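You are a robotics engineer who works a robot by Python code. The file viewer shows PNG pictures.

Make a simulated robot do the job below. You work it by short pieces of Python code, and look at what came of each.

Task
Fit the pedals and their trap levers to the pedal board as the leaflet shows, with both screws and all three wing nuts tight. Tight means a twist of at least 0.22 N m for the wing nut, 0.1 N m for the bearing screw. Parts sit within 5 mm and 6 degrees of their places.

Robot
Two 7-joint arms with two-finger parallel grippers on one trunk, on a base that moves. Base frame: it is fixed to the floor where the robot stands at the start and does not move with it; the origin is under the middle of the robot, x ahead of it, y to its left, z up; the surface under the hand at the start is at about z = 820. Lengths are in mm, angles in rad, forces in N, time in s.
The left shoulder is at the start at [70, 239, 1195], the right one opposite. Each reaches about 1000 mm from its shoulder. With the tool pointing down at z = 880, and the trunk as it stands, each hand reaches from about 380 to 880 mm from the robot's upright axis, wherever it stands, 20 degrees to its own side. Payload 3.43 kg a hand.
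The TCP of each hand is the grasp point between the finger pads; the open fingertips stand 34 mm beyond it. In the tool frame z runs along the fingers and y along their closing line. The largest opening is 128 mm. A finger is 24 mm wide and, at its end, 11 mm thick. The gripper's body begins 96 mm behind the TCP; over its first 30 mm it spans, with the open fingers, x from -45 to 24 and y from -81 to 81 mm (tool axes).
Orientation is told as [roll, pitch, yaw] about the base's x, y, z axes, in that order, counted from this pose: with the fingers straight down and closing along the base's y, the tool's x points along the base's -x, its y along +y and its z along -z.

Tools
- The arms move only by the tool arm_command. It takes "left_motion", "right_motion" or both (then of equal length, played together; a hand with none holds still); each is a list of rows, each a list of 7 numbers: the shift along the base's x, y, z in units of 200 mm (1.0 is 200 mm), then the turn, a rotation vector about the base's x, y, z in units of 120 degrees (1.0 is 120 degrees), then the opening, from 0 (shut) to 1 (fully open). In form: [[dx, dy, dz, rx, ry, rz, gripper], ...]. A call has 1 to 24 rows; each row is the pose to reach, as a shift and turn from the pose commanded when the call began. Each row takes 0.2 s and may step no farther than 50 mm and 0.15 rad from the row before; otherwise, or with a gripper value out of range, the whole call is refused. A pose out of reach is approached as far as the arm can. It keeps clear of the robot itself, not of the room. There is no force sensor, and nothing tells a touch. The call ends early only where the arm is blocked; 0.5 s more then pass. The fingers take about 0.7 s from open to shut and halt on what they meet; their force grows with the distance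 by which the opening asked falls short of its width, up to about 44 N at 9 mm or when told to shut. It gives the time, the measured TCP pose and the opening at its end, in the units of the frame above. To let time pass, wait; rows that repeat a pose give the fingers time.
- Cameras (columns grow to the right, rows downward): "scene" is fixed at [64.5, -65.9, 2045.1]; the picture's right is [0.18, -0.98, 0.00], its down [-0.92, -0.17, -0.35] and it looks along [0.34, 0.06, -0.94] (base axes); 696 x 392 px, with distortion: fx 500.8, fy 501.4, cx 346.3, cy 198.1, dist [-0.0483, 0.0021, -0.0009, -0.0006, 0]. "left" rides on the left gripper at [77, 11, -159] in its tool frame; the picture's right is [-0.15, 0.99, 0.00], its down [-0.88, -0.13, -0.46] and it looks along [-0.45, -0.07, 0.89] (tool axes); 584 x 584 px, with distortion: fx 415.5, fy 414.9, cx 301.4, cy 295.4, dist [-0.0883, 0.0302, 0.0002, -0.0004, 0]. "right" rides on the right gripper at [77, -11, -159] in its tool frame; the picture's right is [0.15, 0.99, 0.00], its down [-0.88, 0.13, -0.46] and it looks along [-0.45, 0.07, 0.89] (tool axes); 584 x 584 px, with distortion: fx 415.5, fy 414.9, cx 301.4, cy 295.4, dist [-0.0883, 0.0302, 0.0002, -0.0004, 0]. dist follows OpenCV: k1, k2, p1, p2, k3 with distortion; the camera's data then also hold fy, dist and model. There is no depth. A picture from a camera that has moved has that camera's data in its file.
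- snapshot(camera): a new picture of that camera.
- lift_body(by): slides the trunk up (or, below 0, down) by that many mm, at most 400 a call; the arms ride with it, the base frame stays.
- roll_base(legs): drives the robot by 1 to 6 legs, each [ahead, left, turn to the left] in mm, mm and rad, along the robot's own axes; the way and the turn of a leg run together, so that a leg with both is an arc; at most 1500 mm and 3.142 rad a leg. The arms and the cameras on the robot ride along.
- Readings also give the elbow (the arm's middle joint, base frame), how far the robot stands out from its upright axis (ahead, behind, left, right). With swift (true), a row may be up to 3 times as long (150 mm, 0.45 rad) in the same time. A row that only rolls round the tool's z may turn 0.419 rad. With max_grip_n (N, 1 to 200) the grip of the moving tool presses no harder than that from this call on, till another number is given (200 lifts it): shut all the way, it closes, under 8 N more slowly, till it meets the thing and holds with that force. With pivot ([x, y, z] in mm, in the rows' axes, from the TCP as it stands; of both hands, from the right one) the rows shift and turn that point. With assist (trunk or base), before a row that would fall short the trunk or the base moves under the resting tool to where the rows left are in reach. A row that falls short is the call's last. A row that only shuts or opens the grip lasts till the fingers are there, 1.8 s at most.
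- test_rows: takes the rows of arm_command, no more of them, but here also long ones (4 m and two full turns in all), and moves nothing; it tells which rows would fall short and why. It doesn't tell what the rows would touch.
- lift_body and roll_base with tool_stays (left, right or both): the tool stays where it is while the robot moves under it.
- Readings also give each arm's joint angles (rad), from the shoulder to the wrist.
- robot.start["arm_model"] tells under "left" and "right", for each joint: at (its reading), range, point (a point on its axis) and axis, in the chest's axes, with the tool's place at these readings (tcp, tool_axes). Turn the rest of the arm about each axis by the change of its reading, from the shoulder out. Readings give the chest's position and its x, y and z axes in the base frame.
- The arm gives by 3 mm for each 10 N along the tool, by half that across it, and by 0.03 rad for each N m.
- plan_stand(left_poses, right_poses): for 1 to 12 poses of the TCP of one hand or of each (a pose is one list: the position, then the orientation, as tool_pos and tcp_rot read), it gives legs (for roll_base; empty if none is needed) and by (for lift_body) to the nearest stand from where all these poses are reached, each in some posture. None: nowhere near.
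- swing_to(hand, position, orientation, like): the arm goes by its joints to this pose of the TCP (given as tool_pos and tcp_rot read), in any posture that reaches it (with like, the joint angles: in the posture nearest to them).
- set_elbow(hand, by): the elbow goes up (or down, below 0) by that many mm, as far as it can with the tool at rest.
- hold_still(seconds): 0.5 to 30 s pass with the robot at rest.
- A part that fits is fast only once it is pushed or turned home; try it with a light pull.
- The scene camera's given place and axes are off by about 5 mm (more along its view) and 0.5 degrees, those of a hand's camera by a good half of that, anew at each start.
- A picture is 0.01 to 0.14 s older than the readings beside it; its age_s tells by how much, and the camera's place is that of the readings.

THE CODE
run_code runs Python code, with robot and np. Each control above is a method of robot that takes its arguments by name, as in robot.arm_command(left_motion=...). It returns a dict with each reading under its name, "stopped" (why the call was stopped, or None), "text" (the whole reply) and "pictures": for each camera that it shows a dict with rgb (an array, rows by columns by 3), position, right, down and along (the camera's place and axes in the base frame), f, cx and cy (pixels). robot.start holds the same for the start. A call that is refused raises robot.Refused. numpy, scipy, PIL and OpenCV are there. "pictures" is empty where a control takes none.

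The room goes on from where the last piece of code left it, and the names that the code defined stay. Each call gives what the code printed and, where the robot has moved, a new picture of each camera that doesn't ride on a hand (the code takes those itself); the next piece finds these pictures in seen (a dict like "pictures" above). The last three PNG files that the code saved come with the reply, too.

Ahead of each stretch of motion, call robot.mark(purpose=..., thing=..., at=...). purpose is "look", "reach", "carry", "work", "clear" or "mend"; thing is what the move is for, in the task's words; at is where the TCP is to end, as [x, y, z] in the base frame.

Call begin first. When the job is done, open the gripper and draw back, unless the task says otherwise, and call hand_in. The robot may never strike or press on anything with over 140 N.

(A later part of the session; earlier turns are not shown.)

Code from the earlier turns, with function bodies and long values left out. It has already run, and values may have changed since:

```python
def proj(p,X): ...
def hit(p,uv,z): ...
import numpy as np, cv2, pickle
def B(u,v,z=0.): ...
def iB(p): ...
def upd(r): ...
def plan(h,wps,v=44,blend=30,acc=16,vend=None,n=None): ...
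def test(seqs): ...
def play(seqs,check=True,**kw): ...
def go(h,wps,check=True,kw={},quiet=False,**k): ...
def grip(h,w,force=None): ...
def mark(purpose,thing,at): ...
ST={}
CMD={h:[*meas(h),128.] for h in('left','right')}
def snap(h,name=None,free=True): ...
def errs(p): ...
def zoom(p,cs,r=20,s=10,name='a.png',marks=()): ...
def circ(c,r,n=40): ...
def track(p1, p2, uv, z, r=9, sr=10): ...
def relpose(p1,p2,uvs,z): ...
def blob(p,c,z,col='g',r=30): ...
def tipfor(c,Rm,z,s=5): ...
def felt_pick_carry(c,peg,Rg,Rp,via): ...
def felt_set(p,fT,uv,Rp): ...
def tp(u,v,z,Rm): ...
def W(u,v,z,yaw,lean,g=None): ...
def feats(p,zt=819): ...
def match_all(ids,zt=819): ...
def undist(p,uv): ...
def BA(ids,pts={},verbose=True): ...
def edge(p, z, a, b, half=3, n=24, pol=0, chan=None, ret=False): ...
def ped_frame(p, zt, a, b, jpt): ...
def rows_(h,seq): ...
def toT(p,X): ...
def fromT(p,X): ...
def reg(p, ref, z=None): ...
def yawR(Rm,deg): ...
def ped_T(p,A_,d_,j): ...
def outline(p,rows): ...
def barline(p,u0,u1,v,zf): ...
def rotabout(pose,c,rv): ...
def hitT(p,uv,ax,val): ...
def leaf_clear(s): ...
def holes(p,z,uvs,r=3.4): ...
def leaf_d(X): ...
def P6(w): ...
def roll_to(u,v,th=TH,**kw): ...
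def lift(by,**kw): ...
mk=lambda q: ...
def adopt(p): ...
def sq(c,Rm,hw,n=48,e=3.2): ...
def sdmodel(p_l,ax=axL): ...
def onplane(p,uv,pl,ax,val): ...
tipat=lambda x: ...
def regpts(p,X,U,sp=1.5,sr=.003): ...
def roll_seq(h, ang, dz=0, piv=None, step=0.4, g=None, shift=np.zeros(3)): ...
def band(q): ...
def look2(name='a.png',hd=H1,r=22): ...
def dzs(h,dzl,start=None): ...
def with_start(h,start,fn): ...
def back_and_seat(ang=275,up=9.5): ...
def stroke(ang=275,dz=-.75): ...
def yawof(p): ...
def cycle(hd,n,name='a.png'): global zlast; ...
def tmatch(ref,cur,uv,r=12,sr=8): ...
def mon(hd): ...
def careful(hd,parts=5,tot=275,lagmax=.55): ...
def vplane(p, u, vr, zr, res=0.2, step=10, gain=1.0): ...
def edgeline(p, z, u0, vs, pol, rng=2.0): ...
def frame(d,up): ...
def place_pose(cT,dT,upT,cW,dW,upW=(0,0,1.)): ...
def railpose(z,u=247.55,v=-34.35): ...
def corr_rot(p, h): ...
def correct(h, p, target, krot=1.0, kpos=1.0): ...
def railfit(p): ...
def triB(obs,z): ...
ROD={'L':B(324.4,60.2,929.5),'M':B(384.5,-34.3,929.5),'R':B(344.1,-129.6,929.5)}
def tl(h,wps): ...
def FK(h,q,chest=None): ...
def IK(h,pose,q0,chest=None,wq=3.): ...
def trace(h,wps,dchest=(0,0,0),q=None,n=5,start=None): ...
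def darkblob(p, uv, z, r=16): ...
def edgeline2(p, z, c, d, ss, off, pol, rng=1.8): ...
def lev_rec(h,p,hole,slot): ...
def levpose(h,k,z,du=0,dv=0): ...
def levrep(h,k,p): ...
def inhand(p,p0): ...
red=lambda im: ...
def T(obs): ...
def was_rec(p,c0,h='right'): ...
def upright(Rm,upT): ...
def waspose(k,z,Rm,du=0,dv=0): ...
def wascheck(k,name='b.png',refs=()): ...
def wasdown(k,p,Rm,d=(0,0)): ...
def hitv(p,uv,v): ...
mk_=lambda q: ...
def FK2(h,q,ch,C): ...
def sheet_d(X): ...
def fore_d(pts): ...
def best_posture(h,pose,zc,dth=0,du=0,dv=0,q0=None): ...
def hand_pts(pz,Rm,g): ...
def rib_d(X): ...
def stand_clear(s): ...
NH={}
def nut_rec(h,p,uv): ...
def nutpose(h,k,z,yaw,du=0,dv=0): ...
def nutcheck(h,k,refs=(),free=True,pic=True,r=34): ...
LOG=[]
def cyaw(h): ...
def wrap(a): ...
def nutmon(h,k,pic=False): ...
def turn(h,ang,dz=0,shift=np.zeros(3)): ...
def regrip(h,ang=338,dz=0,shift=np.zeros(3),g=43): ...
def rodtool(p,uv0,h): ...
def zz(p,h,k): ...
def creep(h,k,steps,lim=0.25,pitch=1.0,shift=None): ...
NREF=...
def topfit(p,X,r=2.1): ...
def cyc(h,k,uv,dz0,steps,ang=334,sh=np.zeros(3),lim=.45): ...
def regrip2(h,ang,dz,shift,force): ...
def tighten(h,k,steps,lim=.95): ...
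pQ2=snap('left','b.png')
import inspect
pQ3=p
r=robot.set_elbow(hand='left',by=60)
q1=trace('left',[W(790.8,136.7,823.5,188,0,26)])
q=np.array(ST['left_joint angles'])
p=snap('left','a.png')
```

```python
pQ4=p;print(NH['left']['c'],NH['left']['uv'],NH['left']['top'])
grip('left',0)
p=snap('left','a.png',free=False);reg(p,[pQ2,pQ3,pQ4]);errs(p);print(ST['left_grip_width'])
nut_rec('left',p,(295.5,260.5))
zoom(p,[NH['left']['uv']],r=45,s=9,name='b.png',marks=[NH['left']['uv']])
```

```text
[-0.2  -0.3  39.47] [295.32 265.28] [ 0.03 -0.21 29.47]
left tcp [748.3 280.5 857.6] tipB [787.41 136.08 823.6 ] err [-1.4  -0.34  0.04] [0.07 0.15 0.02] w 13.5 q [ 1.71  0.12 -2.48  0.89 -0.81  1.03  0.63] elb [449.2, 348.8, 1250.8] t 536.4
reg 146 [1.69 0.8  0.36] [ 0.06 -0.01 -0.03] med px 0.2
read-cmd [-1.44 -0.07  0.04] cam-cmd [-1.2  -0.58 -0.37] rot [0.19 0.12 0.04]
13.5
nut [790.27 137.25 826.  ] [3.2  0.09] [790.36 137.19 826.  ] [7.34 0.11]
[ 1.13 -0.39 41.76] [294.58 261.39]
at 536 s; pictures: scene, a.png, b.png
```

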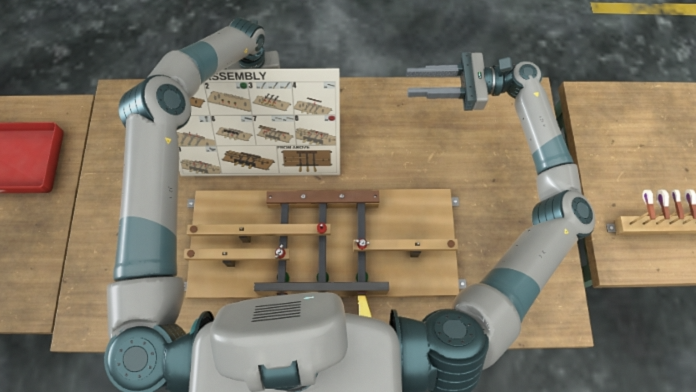

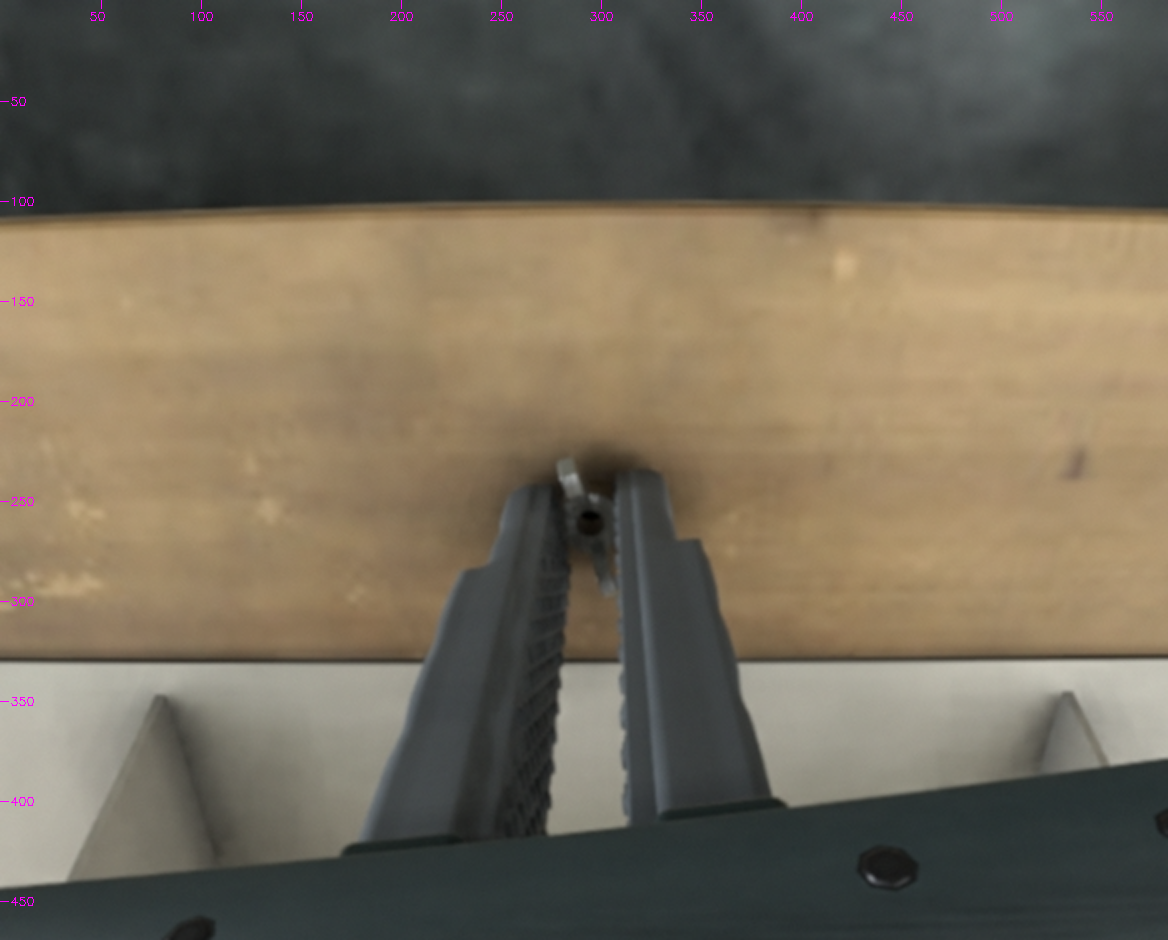

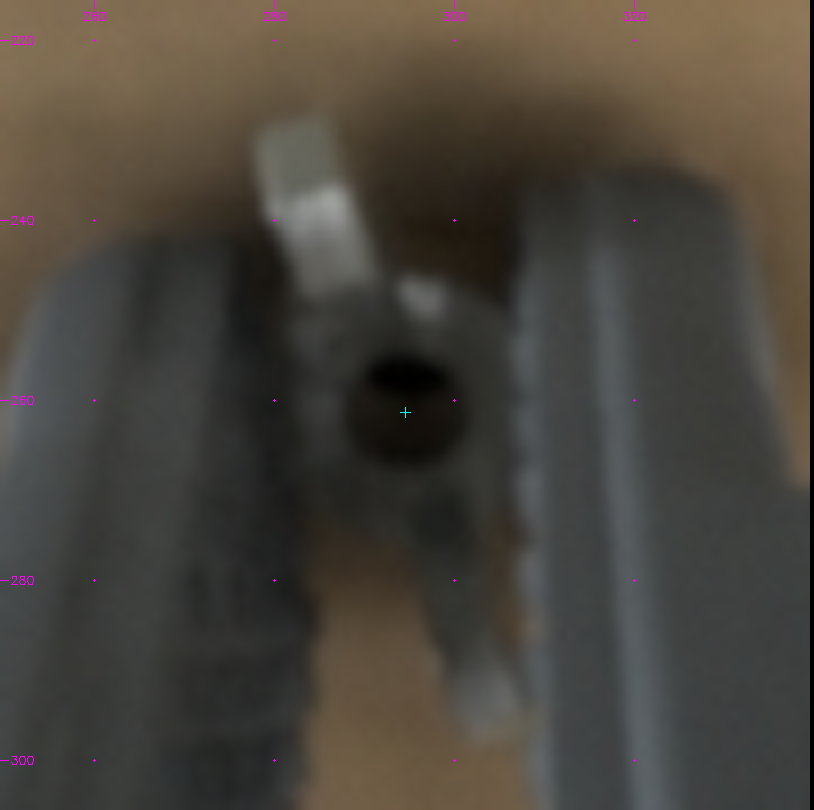

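```python
pN3=p
for y in (228,):
    wps=[W(797,136,900,187,0),W(797,136,1135,185,0),W(680,115,1135,187,0),W(480,10,1030,215,0),nutpose('left','M',965,y),nutpose('left','M',933.5,y)]
    trace('left',wps)
s=plan('left',wps)
print(len(s));print(stand_clear(s))
q=np.array(ST['left_joint angles']);ch=np.array(ST['chest position']);o=[]
for x in s:
    q,e=IK('left',x[:2],q,ch);o.append(int(fore_d(FK('left',q,ch)[2])))
print(o)
print(iB(ST['right_tool_pos']))
```

```text
[797. 136. 900.] q [ 1.79  0.11 -2.44  0.85 -0.78  1.15  0.58] err 0.0 elb [ 502.  255. 1285.]
   [ 797.  136. 1135.] q [ 2.03  0.07 -2.37  0.63 -0.7   1.56  0.45] err 0.0 elb [ 474.  235. 1385.]
   [ 680.  115. 1135.] q [ 2.3   0.23 -2.39  1.35 -0.7   1.27  0.8 ] err 0.0 elb [ 410.  304. 1480.]
   [ 480.   10. 1030.] q [ 2.52 -0.02 -2.49  2.04 -0.59  0.66  1.66] err 0.0 elb [ 350.  198. 1549.]
   [384. -35. 973.] q [ 2.59 -0.28 -2.46  2.23 -0.45  0.35  1.98] err 0.0 elb [ 312.   88. 1549.]
   [384. -35. 941.] q [ 2.54 -0.34 -2.5   2.23 -0.46  0.26  1.99] err 0.0 elb [ 324.   64. 1529.]
21
[40, 47, 35, 36, 58, 76, 77, 81, 57, 49, 48, 64, 84, 104, 125, 146, 166, 185, 201, 199, 193]
[65, 92, 128, 166, 204, 243, 281, 318, 324, 321, 317, 306, 299, 297, 300, 309, 320, 336, 351, 349, 343]
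[ 690.36 -269.99 1052.2 ]
at 536 s; pictures: none, as the robot has not moved
```

```python
wps=[W(797,136,900,187,0),W(797,136,1138,185,0),W(680,115,1138,187,0),W(480,10,1030,212,0),nutpose('left','M',958,228)]
mark('carry','wing nut',nutpose('left','M',916,228)[0])
go('left',wps)
p=nutcheck('left','M',NREF)
print(ST['left_joint angles'],ST["left joints allow a turn about the tool's z of"])
```

```text
left tcp [ 383.6   38.  1002.8] tipB [384.01 -34.3  968.8 ] err [-0.3   1.15  3.04] [-0.14 -0.12 -0.04] w 13.5 q [ 2.38 -0.07 -2.26  2.24 -1.09  0.6   2.59] elb [347.6, 246.6, 1508.1] t 541.1
reg 176 [0.81 0.93 0.39] [0.07 0.03 0.03] med px 0.18
read-cmd [-0.07  1.19  3.04] cam-cmd [0.45 0.67 0.32] rot [-0.1  -0.06  0.03]
nut-rod [ 0.98  1.47 30.01] yaw -131.97
[2.381, -0.072, -2.258, 2.244, -1.089, 0.599, 2.594] [5.76, -0.873]
at 541 s; pictures: scene, a.png, b.png
```

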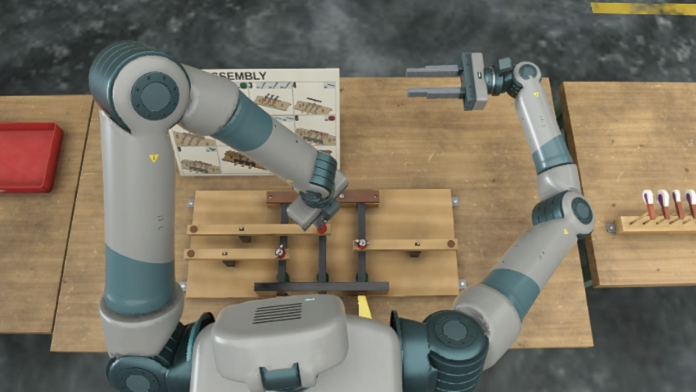

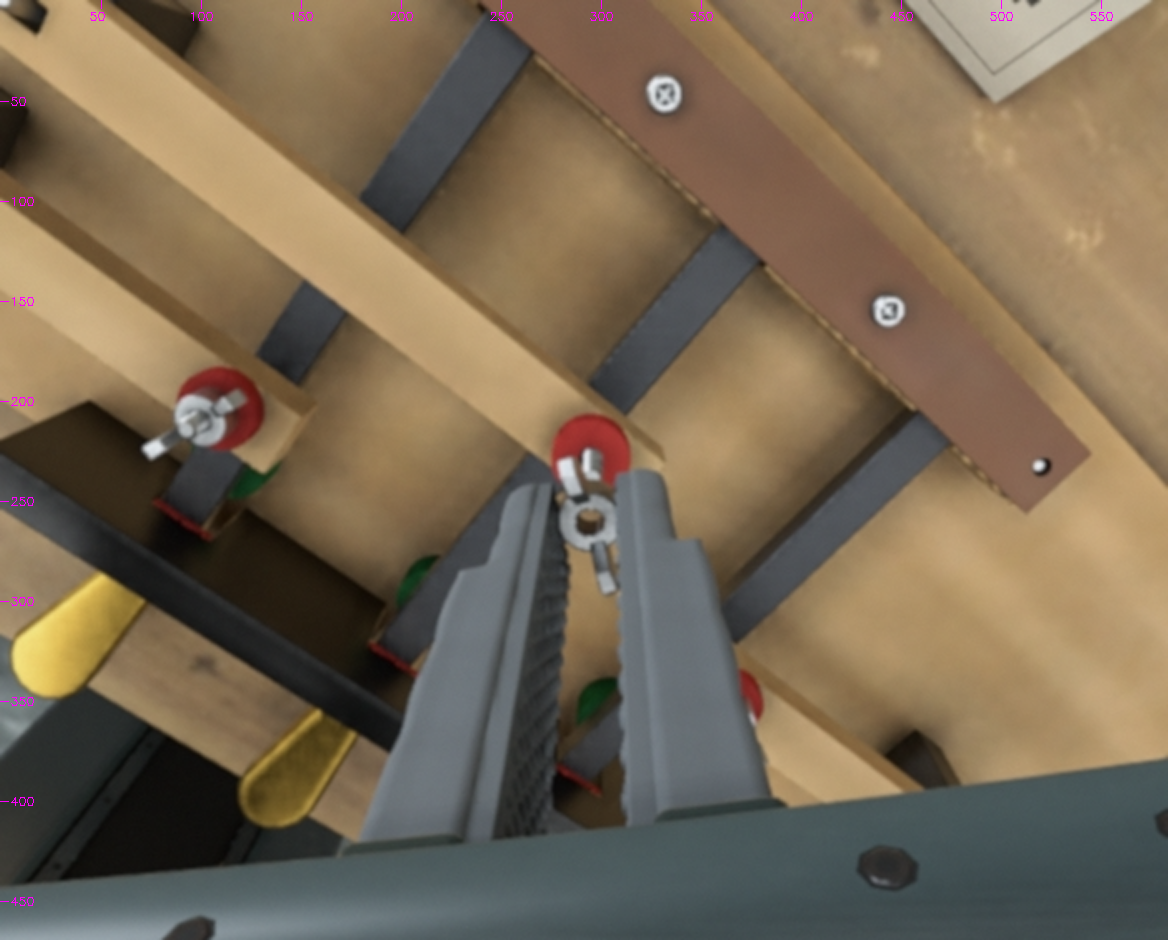

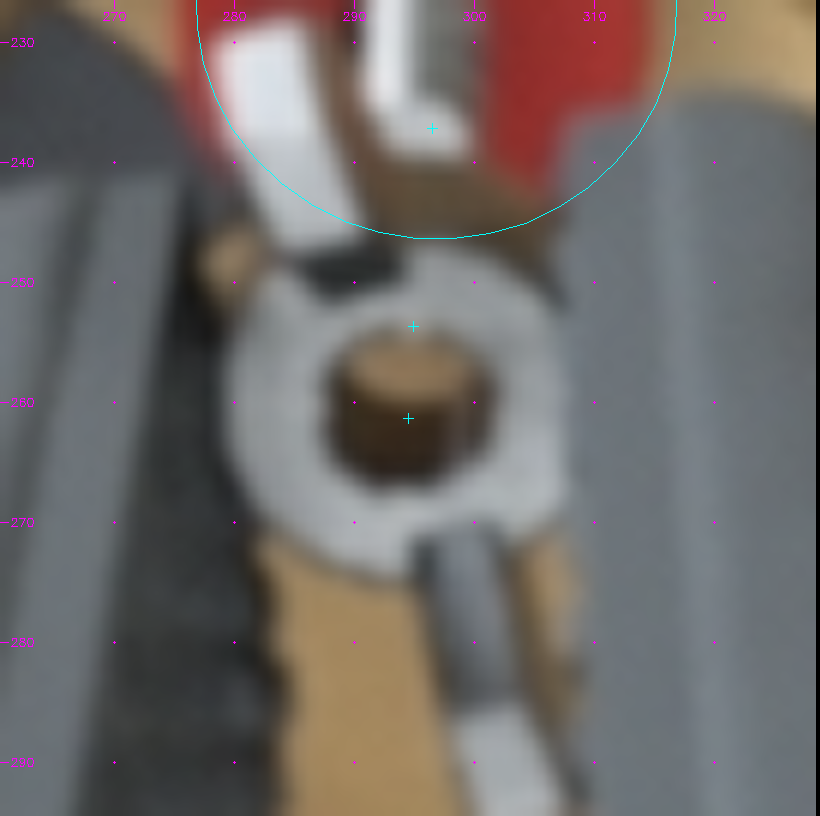

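```python
pM0=p
go('left',[correct('left',p,nutpose('left','M',932.5,236,-0.3,0.3),krot=1)])
p=nutcheck('left','M',NREF+[pM0])
print(ST['left_joint angles'])
```

```text
left tcp [383.3  35.4 974.8] tipB [383.08 -36.73 940.8 ] err [ 0.21 -0.6   0.94] [-0.14  0.06 -0.11] w 13.5 q [ 2.37 -0.15 -2.33  2.24 -1.11  0.5   2.75] elb [354.5, 214.2, 1500.7] t 542.1
reg 134 [1.   0.65 0.12] [ 0.09  0.04 -0.04] med px 0.2
read-cmd [ 0.1  -0.63  0.94] cam-cmd [-0.14 -1.56 -0.45] rot [ 0.01  0.14 -0.12]
nut-rod [-0.28 -0.63  2.89] yaw -124.15
[2.374, -0.148, -2.33, 2.241, -1.114, 0.497, 2.752]
at 542 s; pictures: scene, a.png, b.png
```

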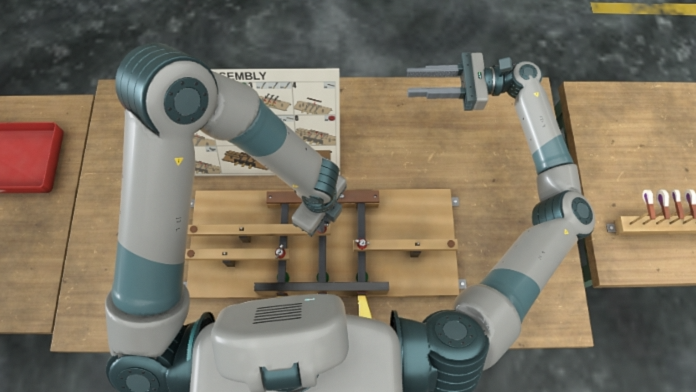

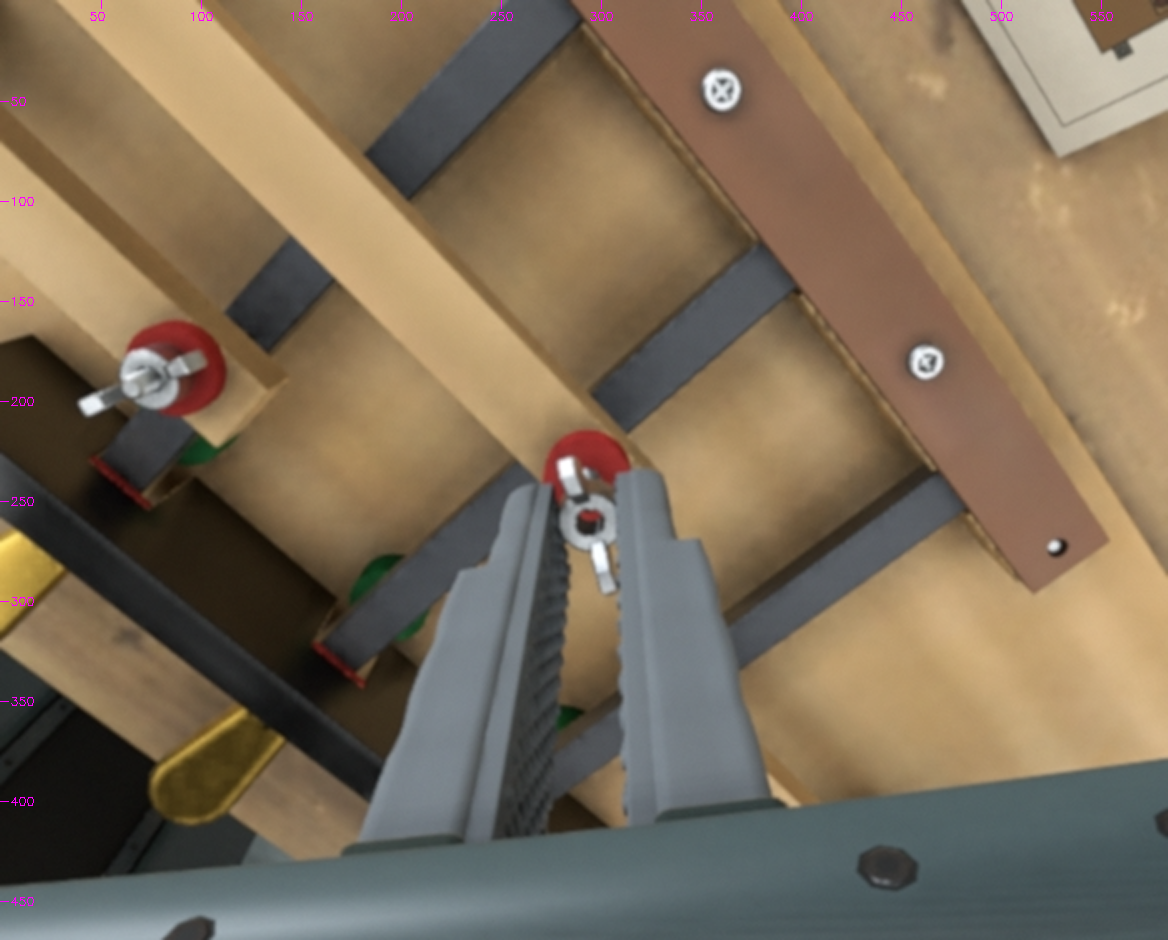

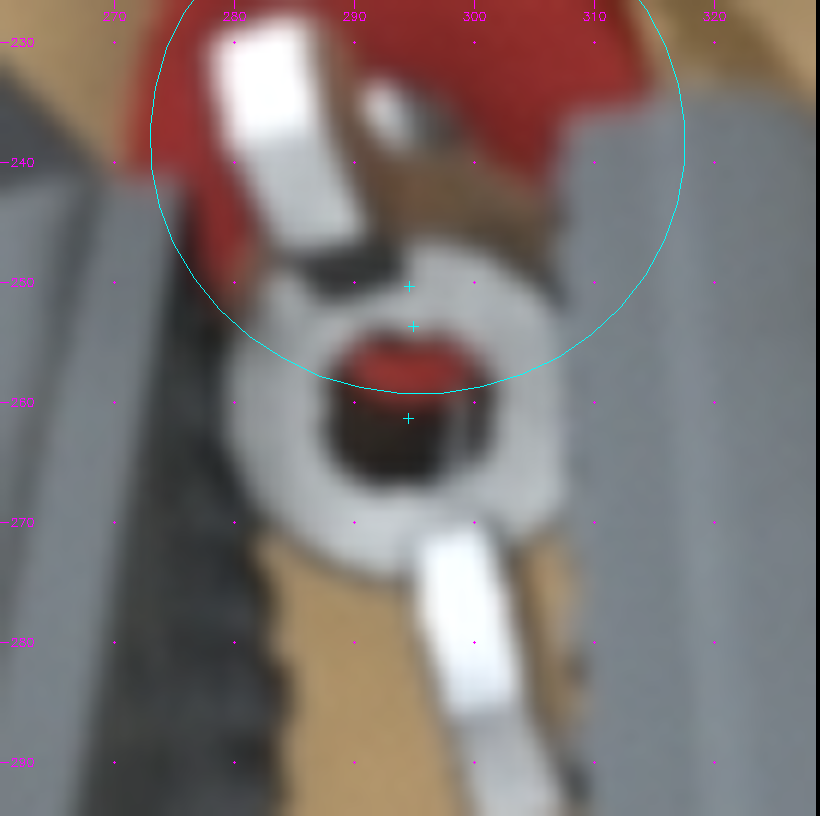

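```python
pM1=p
zoom(pM0,[proj(pM0,ROD['M'])[0]-[0,6]],r=24,s=18,name='a.png',marks=[proj(pM0,ROD['M'])[0],proj(pM0,circ(ROD['M'],2.6)),proj(pM0,circ(ROD['M']-[0,0,18],2.6))])
zoom(pM1,[proj(pM1,ROD['M'])[0]-[0,3]],r=24,s=18,name='b.png',marks=[proj(pM1,ROD['M'])[0],proj(pM1,circ(ROD['M'],2.6)),proj(pM1,circ(ROD['M']-[0,0,18],2.6))])
```

```text
at 542 s; pictures: a.png, b.png
```

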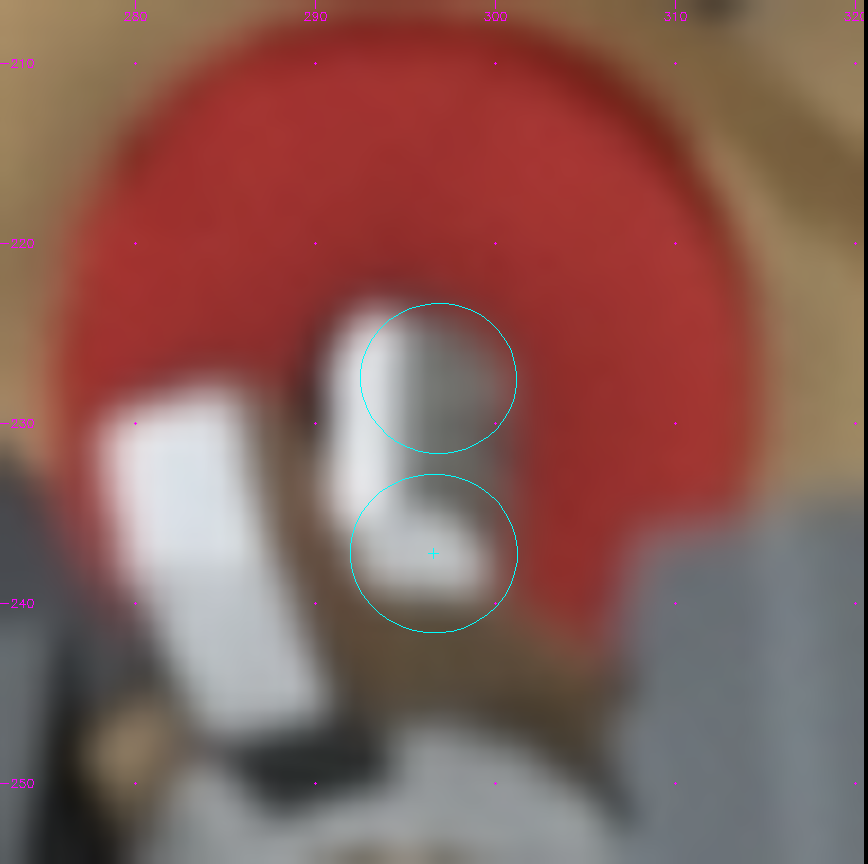

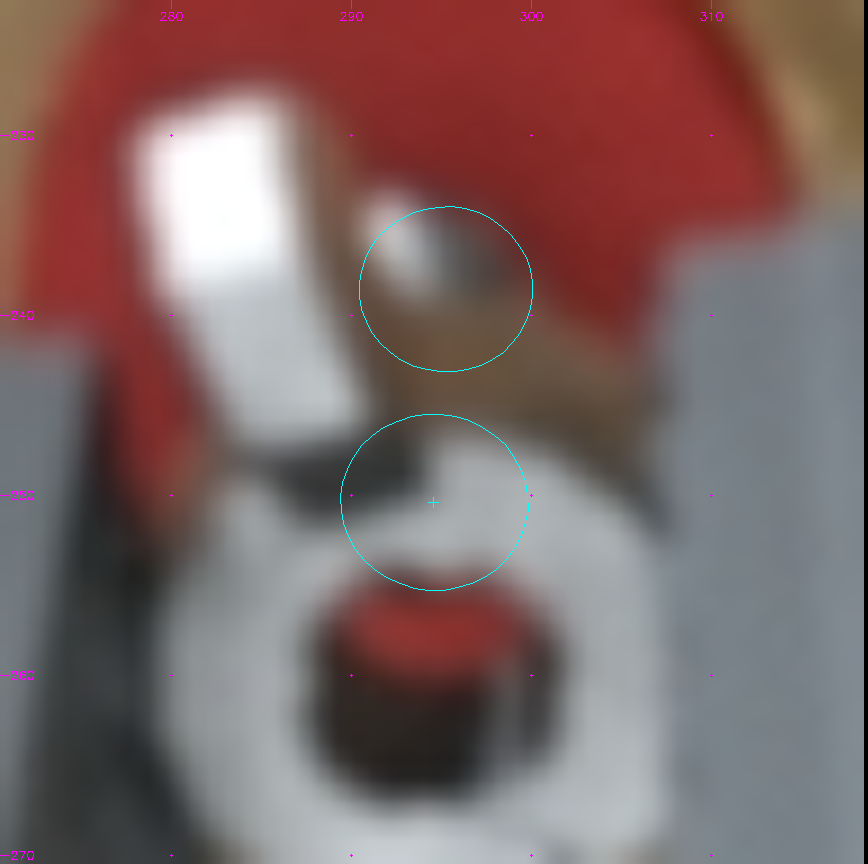

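```python
d=iB(hit(pM0,(295.8,238.2),929.5)-ROD['M']);print(d)
du,dv=(d[0]-0.5)/2,(d[1]+0.5)/2;print(du,dv)
go('left',[correct('left',pM1,nutpose('left','M',930.3,238,du,dv),krot=0)])
p=nutcheck('left','M',NREF+[pM0,pM1])
print(ST['left_joint angles'])
```

```text
[-0.71 -0.02  0.  ]
-0.6060166422306121 0.23959161568659648
left tcp [382.8  37.  972.2] tipB [382.89 -35.06 938.2 ] err [0.2  0.89 0.26] [-0.14  0.06 -0.11] w 13.5 q [ 2.37 -0.15 -2.34  2.24 -1.12  0.49  2.76] elb [354.6, 207.8, 1502.2] t 542.7
reg 130 [ 1.05  1.03 -0.02] [ 0.08  0.08 -0.03] med px 0.2
read-cmd [0.36 0.83 0.26] cam-cmd [ 0.   -0.28 -1.15] rot [ 0.    0.17 -0.18]
nut-rod [-0.57  0.86  0.37] yaw -124.2
[2.374, -0.155, -2.339, 2.244, -1.122, 0.487, 2.759]
at 543 s; pictures: scene, a.png, b.png
```

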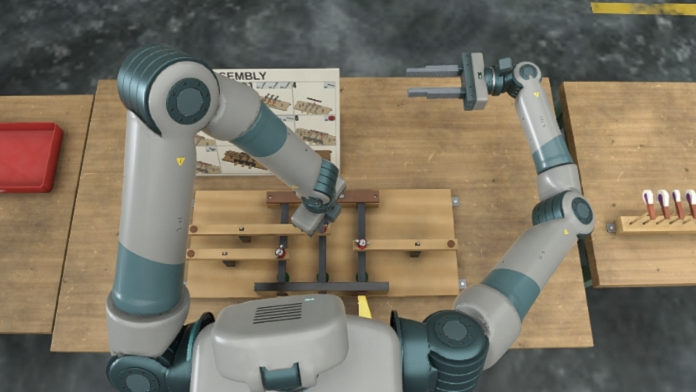

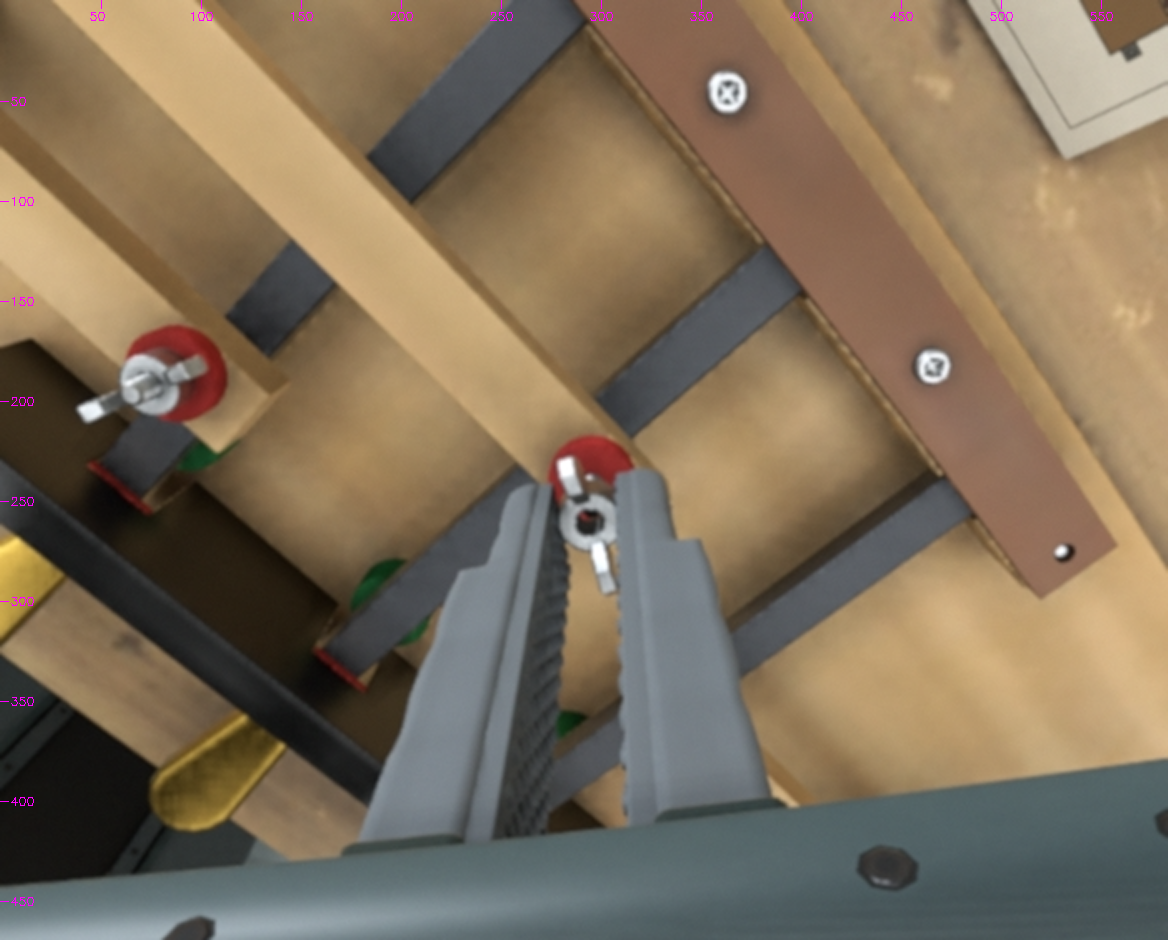

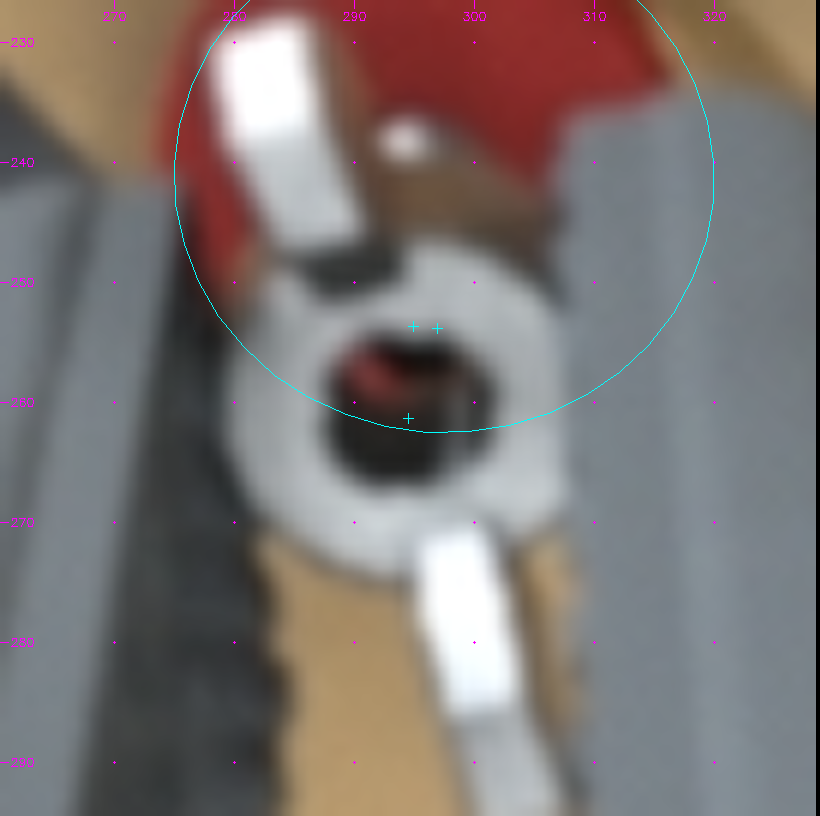

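```python
pM2=p
p0,Rm,g=CMD['left'];sh=B(0.33,-0.5,0)
play({'left':[[p0+sh+[0,0,-0.2],Rm,0],[p0+sh+[0,0,-1.8],Rm,0],[p0+sh+[0,0,-4.5],Rm,0]]})
p=nutcheck('left','M',NREF+[pM0,pM1],free=False)
print(ST['left_joint angles'],ST['left_grip_width'])
```

```text
reg 126 [0.24 0.21 0.07] [ 0.07  0.11 -0.03] med px 0.19
read-cmd [-0.2   0.56 -0.14] cam-cmd [-0.1   0.18 -0.56] rot [-0.01  0.24 -0.15]
nut-rod [-1.26 -0.1  -4.39] yaw -124.18
[2.37, -0.168, -2.347, 2.244, -1.133, 0.471, 2.772] 13.5
at 544 s; pictures: scene, a.png, b.png
```

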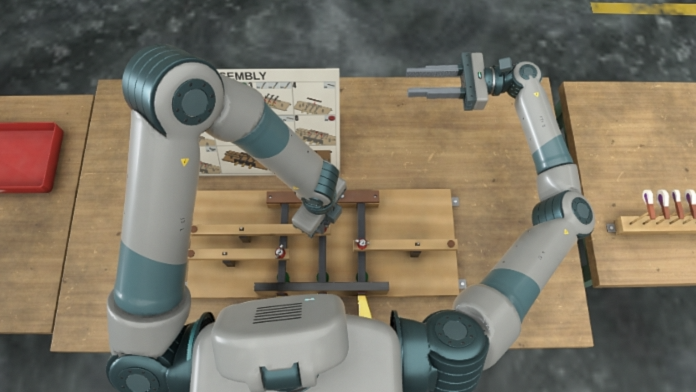

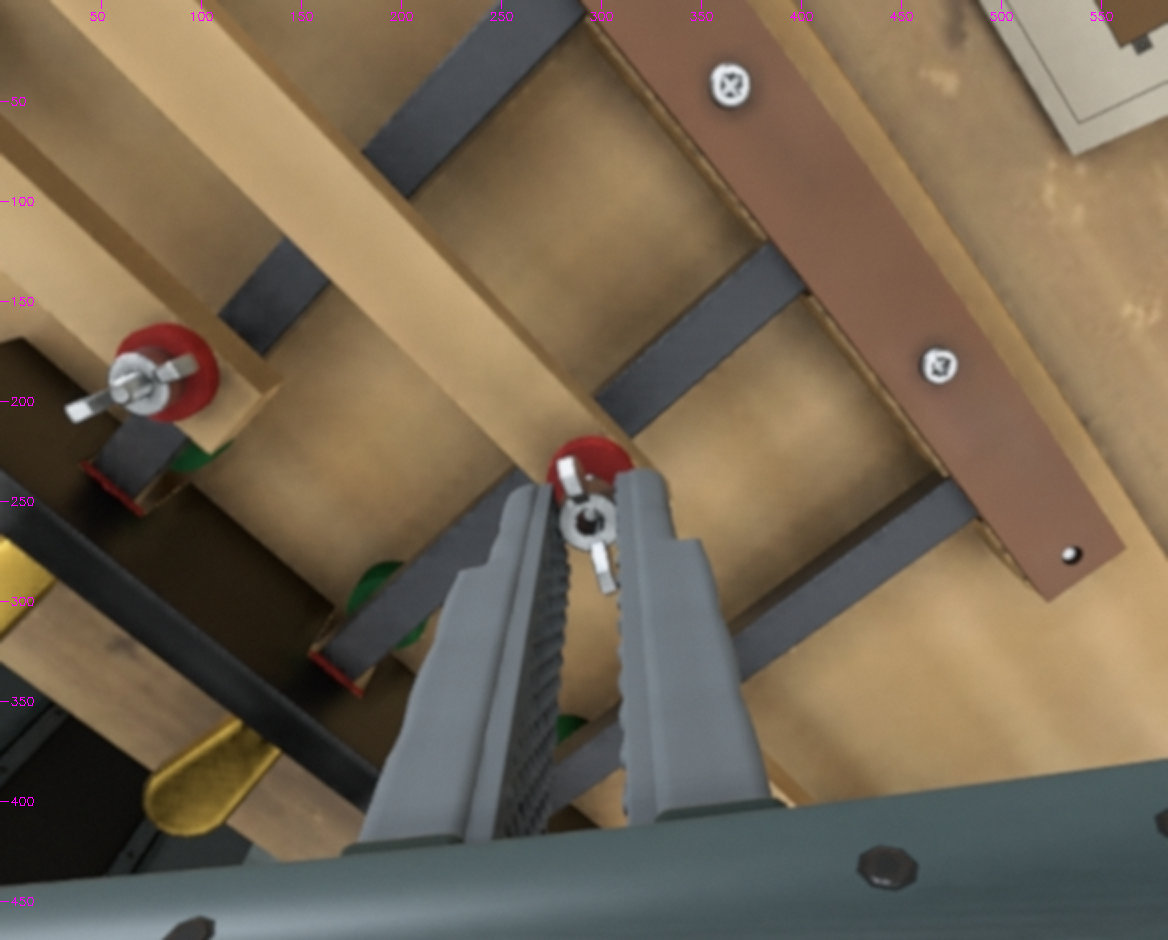

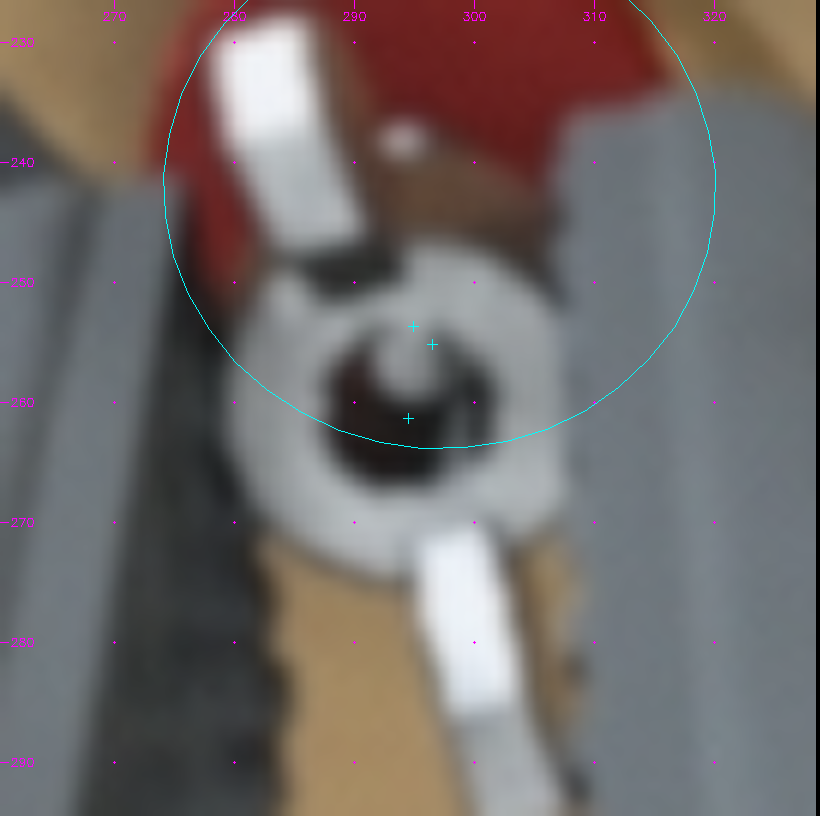

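```python
p0,Rm,g=CMD['left'];sh=B(0.45,0.15,0)
play({'left':[[p0+sh*.5+[0,0,-3.5],Rm,0],[p0+sh+[0,0,-8.5],Rm,0],[p0+sh+[0,0,-11.5],Rm,0],[p0+sh+[0,0,-13],Rm,0]]})
p=nutcheck('left','M',NREF+[pM0,pM1],free=False)
print(ST['left_joint angles'],ST['left_grip_width'])
t=rodtool(p,(295,264),'left')
```

```text
reg 113 [ 0.83  1.09 -0.25] [0.08 0.08 0.  ] med px 0.17
read-cmd [-1.1   0.19  3.86] cam-cmd [-0.62 -1.04  1.46] rot [-0.09  0.12 -0.18]
nut-rod [ -0.83   0.07 -14.71] yaw -124.21
[2.361, -0.194, -2.372, 2.243, -1.159, 0.44, 2.793] 13.5
rod top in tool [ 1.63 -0.33 27.05] world [384.04 -33.84 929.5 ] [1.96 0.08]
at 545 s; pictures: scene, a.png, b.png
```

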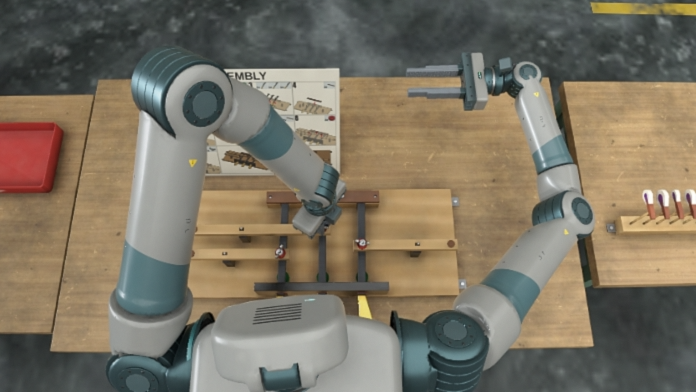

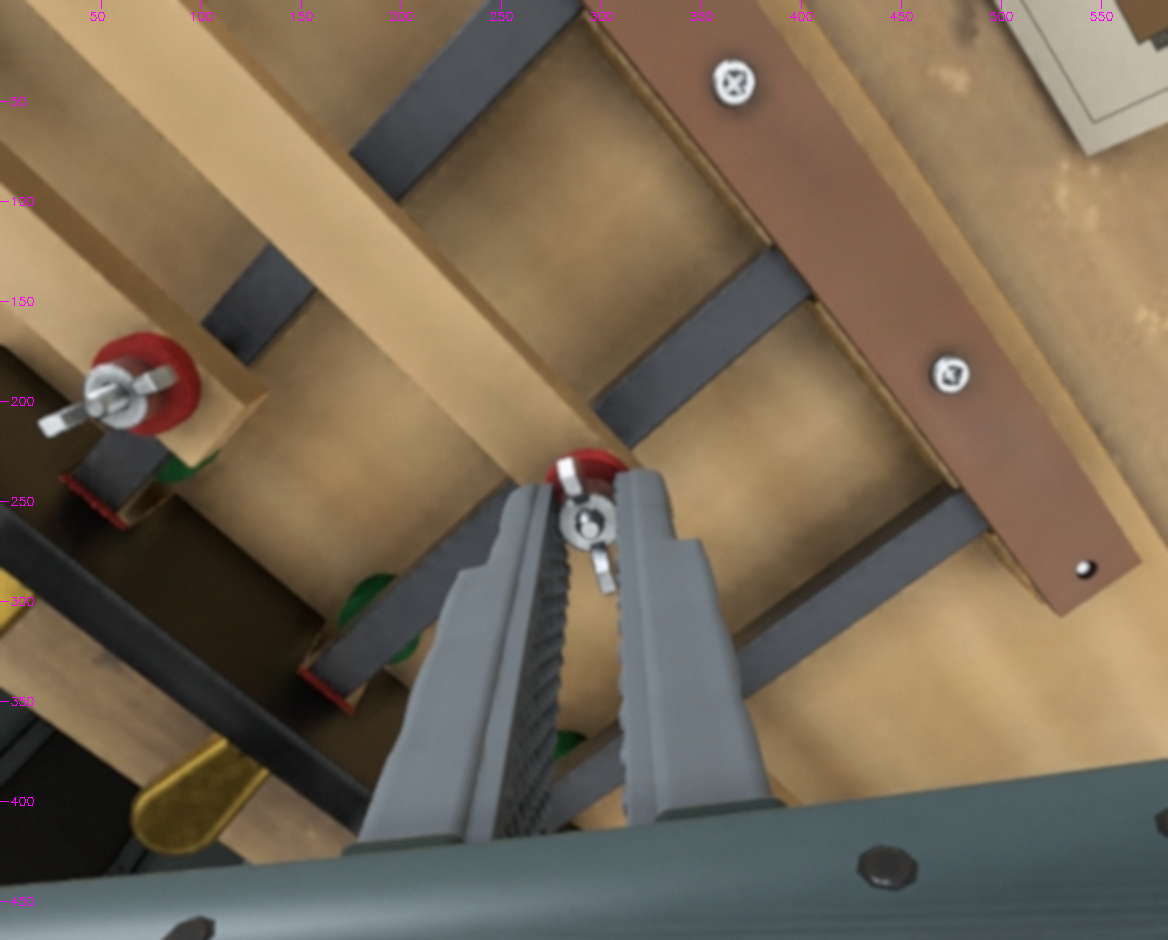

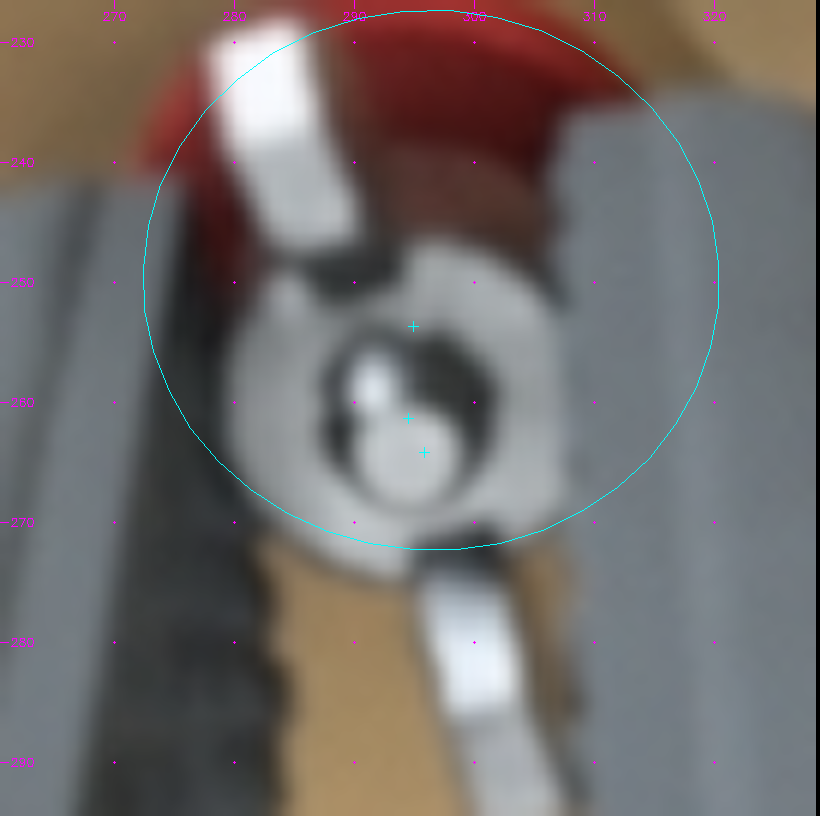

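```python
NREF_old=list(NREF);NREF+= [pM0,pM1]
mark('work','wing nut',CMD['left'][0])
NH['left']['c'][:2]=[1.3,-0.35]
a=np.degrees(ST['left_joint angles'][6]+2.92);print(a);TOT=a
turn('left',a,0.3)
p=nutmon('left','M',True);zz(p,'left','M');t=rodtool(p,(294.8,265),'left');print(ST['left_joint angles'])
```

```text
327.3307883582393
reg 253 [0.7  1.25 0.59] [0.05 0.11 0.04] med px 0.18
nut-rod [ -0.95   0.26 -15.55] dev [-0.5   0.83  1.27] cmd yaw -91.4 lag 0.3 read lag 0.28 w 13.2 j7 -2.686
rod top in tool [ 0.87 -0.23 26.21] world [383.63 -34.43 929.5 ] [1.94 0.06]
[1.965, 0.094, -2.004, 2.246, -1.491, 1.028, -2.686]
at 549 s; pictures: scene, a.png, b.png
```

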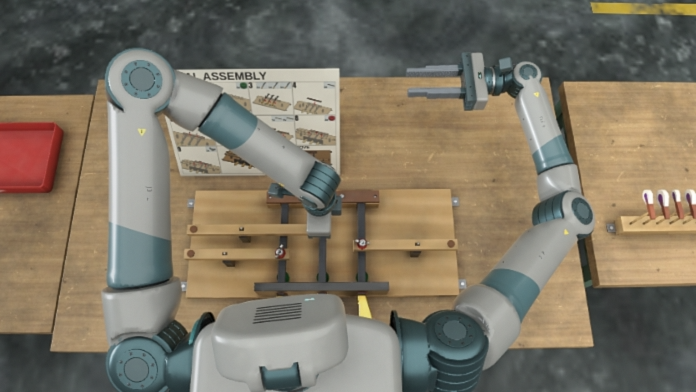

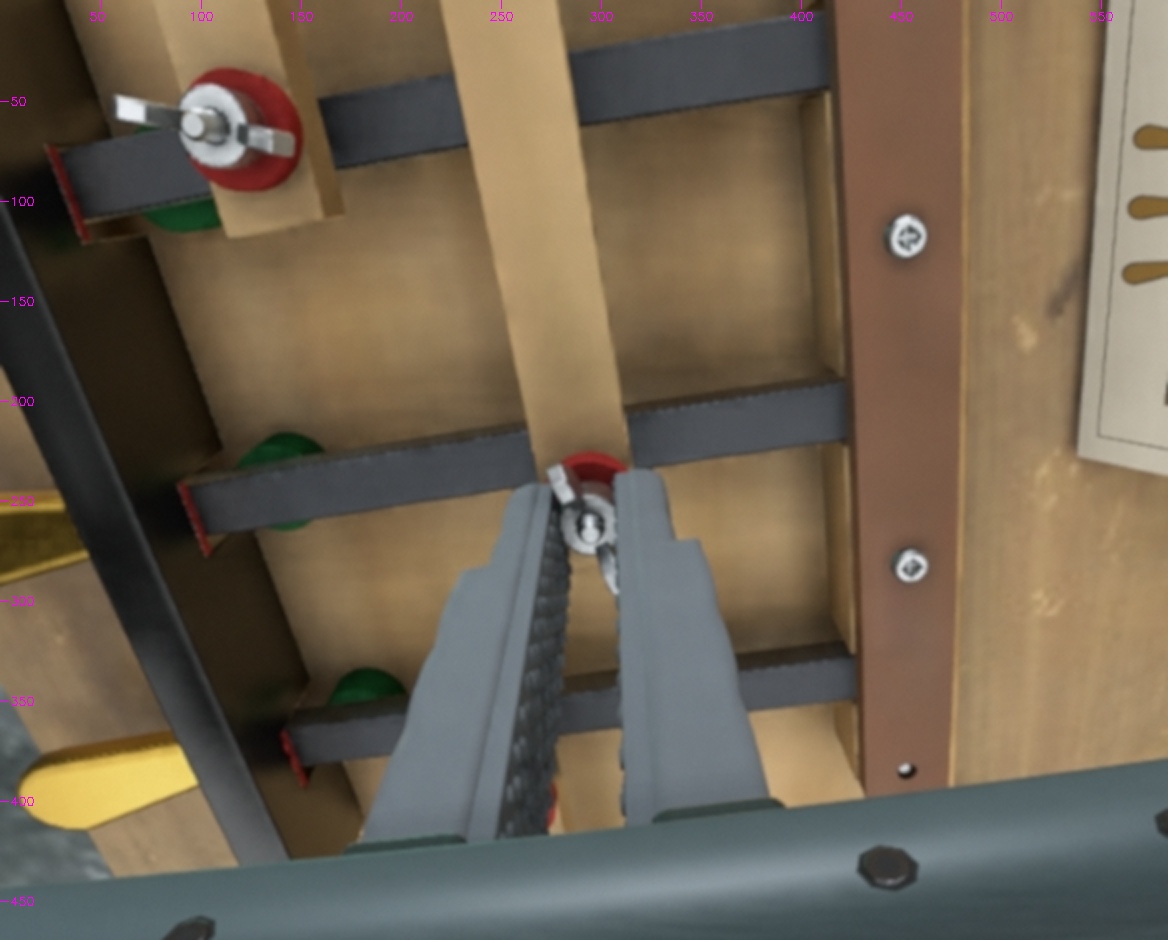

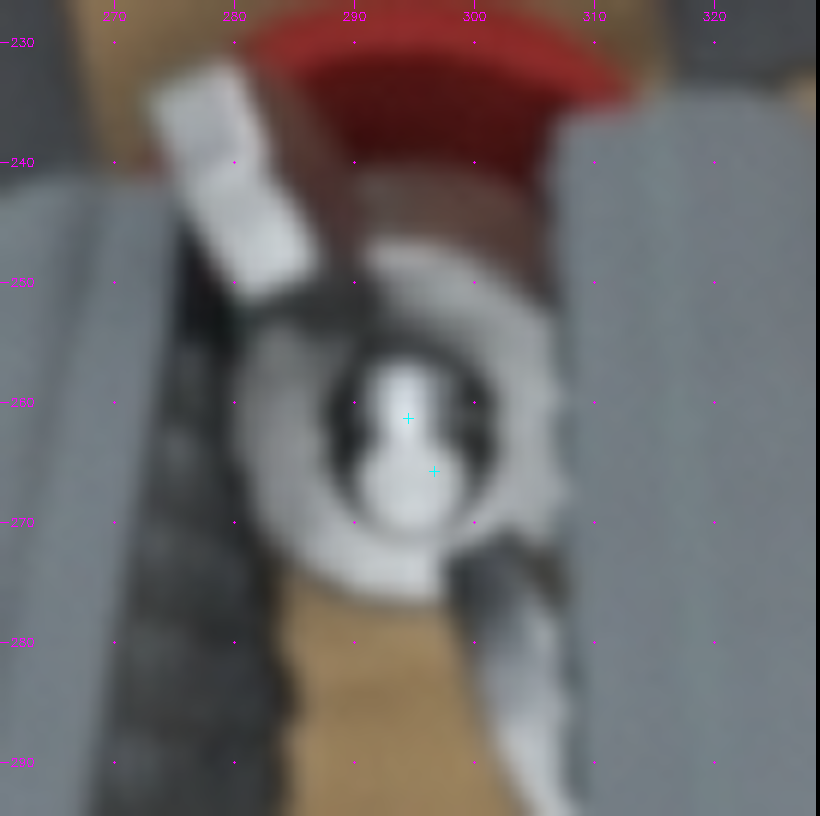

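```python
print(ST["left joints allow a turn about the tool's z of"])
for p_ in LOG[-14:]:
    print(p_['h'],round(yawof(p_),1),iB(p_['tp']).round(1))
```

```text
[0.175, -5.934]
left -137.5 [ 346.6 -128.5  954.3]
left -111.8 [ 343.6 -128.1  950.9]
left -137.7 [ 343.1 -129.5  951.9]
left 22.3 [ 344.2 -129.2  950.9]
left -111.5 [ 342.7 -129.4  950.2]
left -137.5 [ 344.3 -128.9  951.4]
left 152.8 [ 343.6 -129.1  951.8]
left 117.7 [ 343.7 -129.3  951.2]
left 95.8 [ 343.2 -129.6  951.1]
left 77.8 [ 343.1 -129.7  951.1]
left 60.2 [ 343.2 -129.7  951.1]
left 43.4 [ 342.8 -129.4  951. ]
left 41.4 [ 342.4 -129.6  950.8]
left -91.1 [383.8 -35.2 955.7]
at 549 s; pictures: none, as the robot has not moved
```

```python
m=robot.start['arm_model']['left'];print(m.keys() if hasattr(m,'keys') else type(m))
try: print([j['range'] for j in m['joints']])
except Exception as e: print(m)
def regrip_seq(h,pre,ang,dz,shift=np.zeros(3),g=43):
    c=NH[h]['c'];s0=roll_seq(h,-pre,0,np.array([c[0],c[1],0])) if pre else []
    p0,Rm,_=(s0[-1] if pre else CMD[h]);o=[p0,Rm,g]
    s=with_start(h,o,lambda:roll_seq(h,ang,dz,None,shift=shift));return s0+[o]+s+[s[-1]]+[[s[-1][0],s[-1][1],0]]
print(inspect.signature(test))
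for pre in (0,8,13):
    s=regrip_seq('left',pre,334,0.4);print(pre,len(s));
    try: print(test({'left':s}))
    except Exception as e: print('E',e)
```

```text
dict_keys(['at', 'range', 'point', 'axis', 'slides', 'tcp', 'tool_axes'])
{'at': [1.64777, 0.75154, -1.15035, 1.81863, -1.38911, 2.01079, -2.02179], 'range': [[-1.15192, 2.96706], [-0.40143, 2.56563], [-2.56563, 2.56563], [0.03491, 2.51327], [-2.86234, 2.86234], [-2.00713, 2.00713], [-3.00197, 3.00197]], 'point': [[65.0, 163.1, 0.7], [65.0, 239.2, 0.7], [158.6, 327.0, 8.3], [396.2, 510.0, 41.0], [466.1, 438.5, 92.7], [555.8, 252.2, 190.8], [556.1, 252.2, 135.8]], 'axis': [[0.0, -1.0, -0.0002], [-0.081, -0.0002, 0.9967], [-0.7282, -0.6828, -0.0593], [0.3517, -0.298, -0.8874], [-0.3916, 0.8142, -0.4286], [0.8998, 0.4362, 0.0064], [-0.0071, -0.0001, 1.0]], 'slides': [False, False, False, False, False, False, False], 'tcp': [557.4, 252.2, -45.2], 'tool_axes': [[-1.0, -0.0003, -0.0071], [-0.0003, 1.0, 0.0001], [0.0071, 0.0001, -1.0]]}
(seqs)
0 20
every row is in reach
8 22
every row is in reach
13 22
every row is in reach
at 549 s; pictures: scene
```

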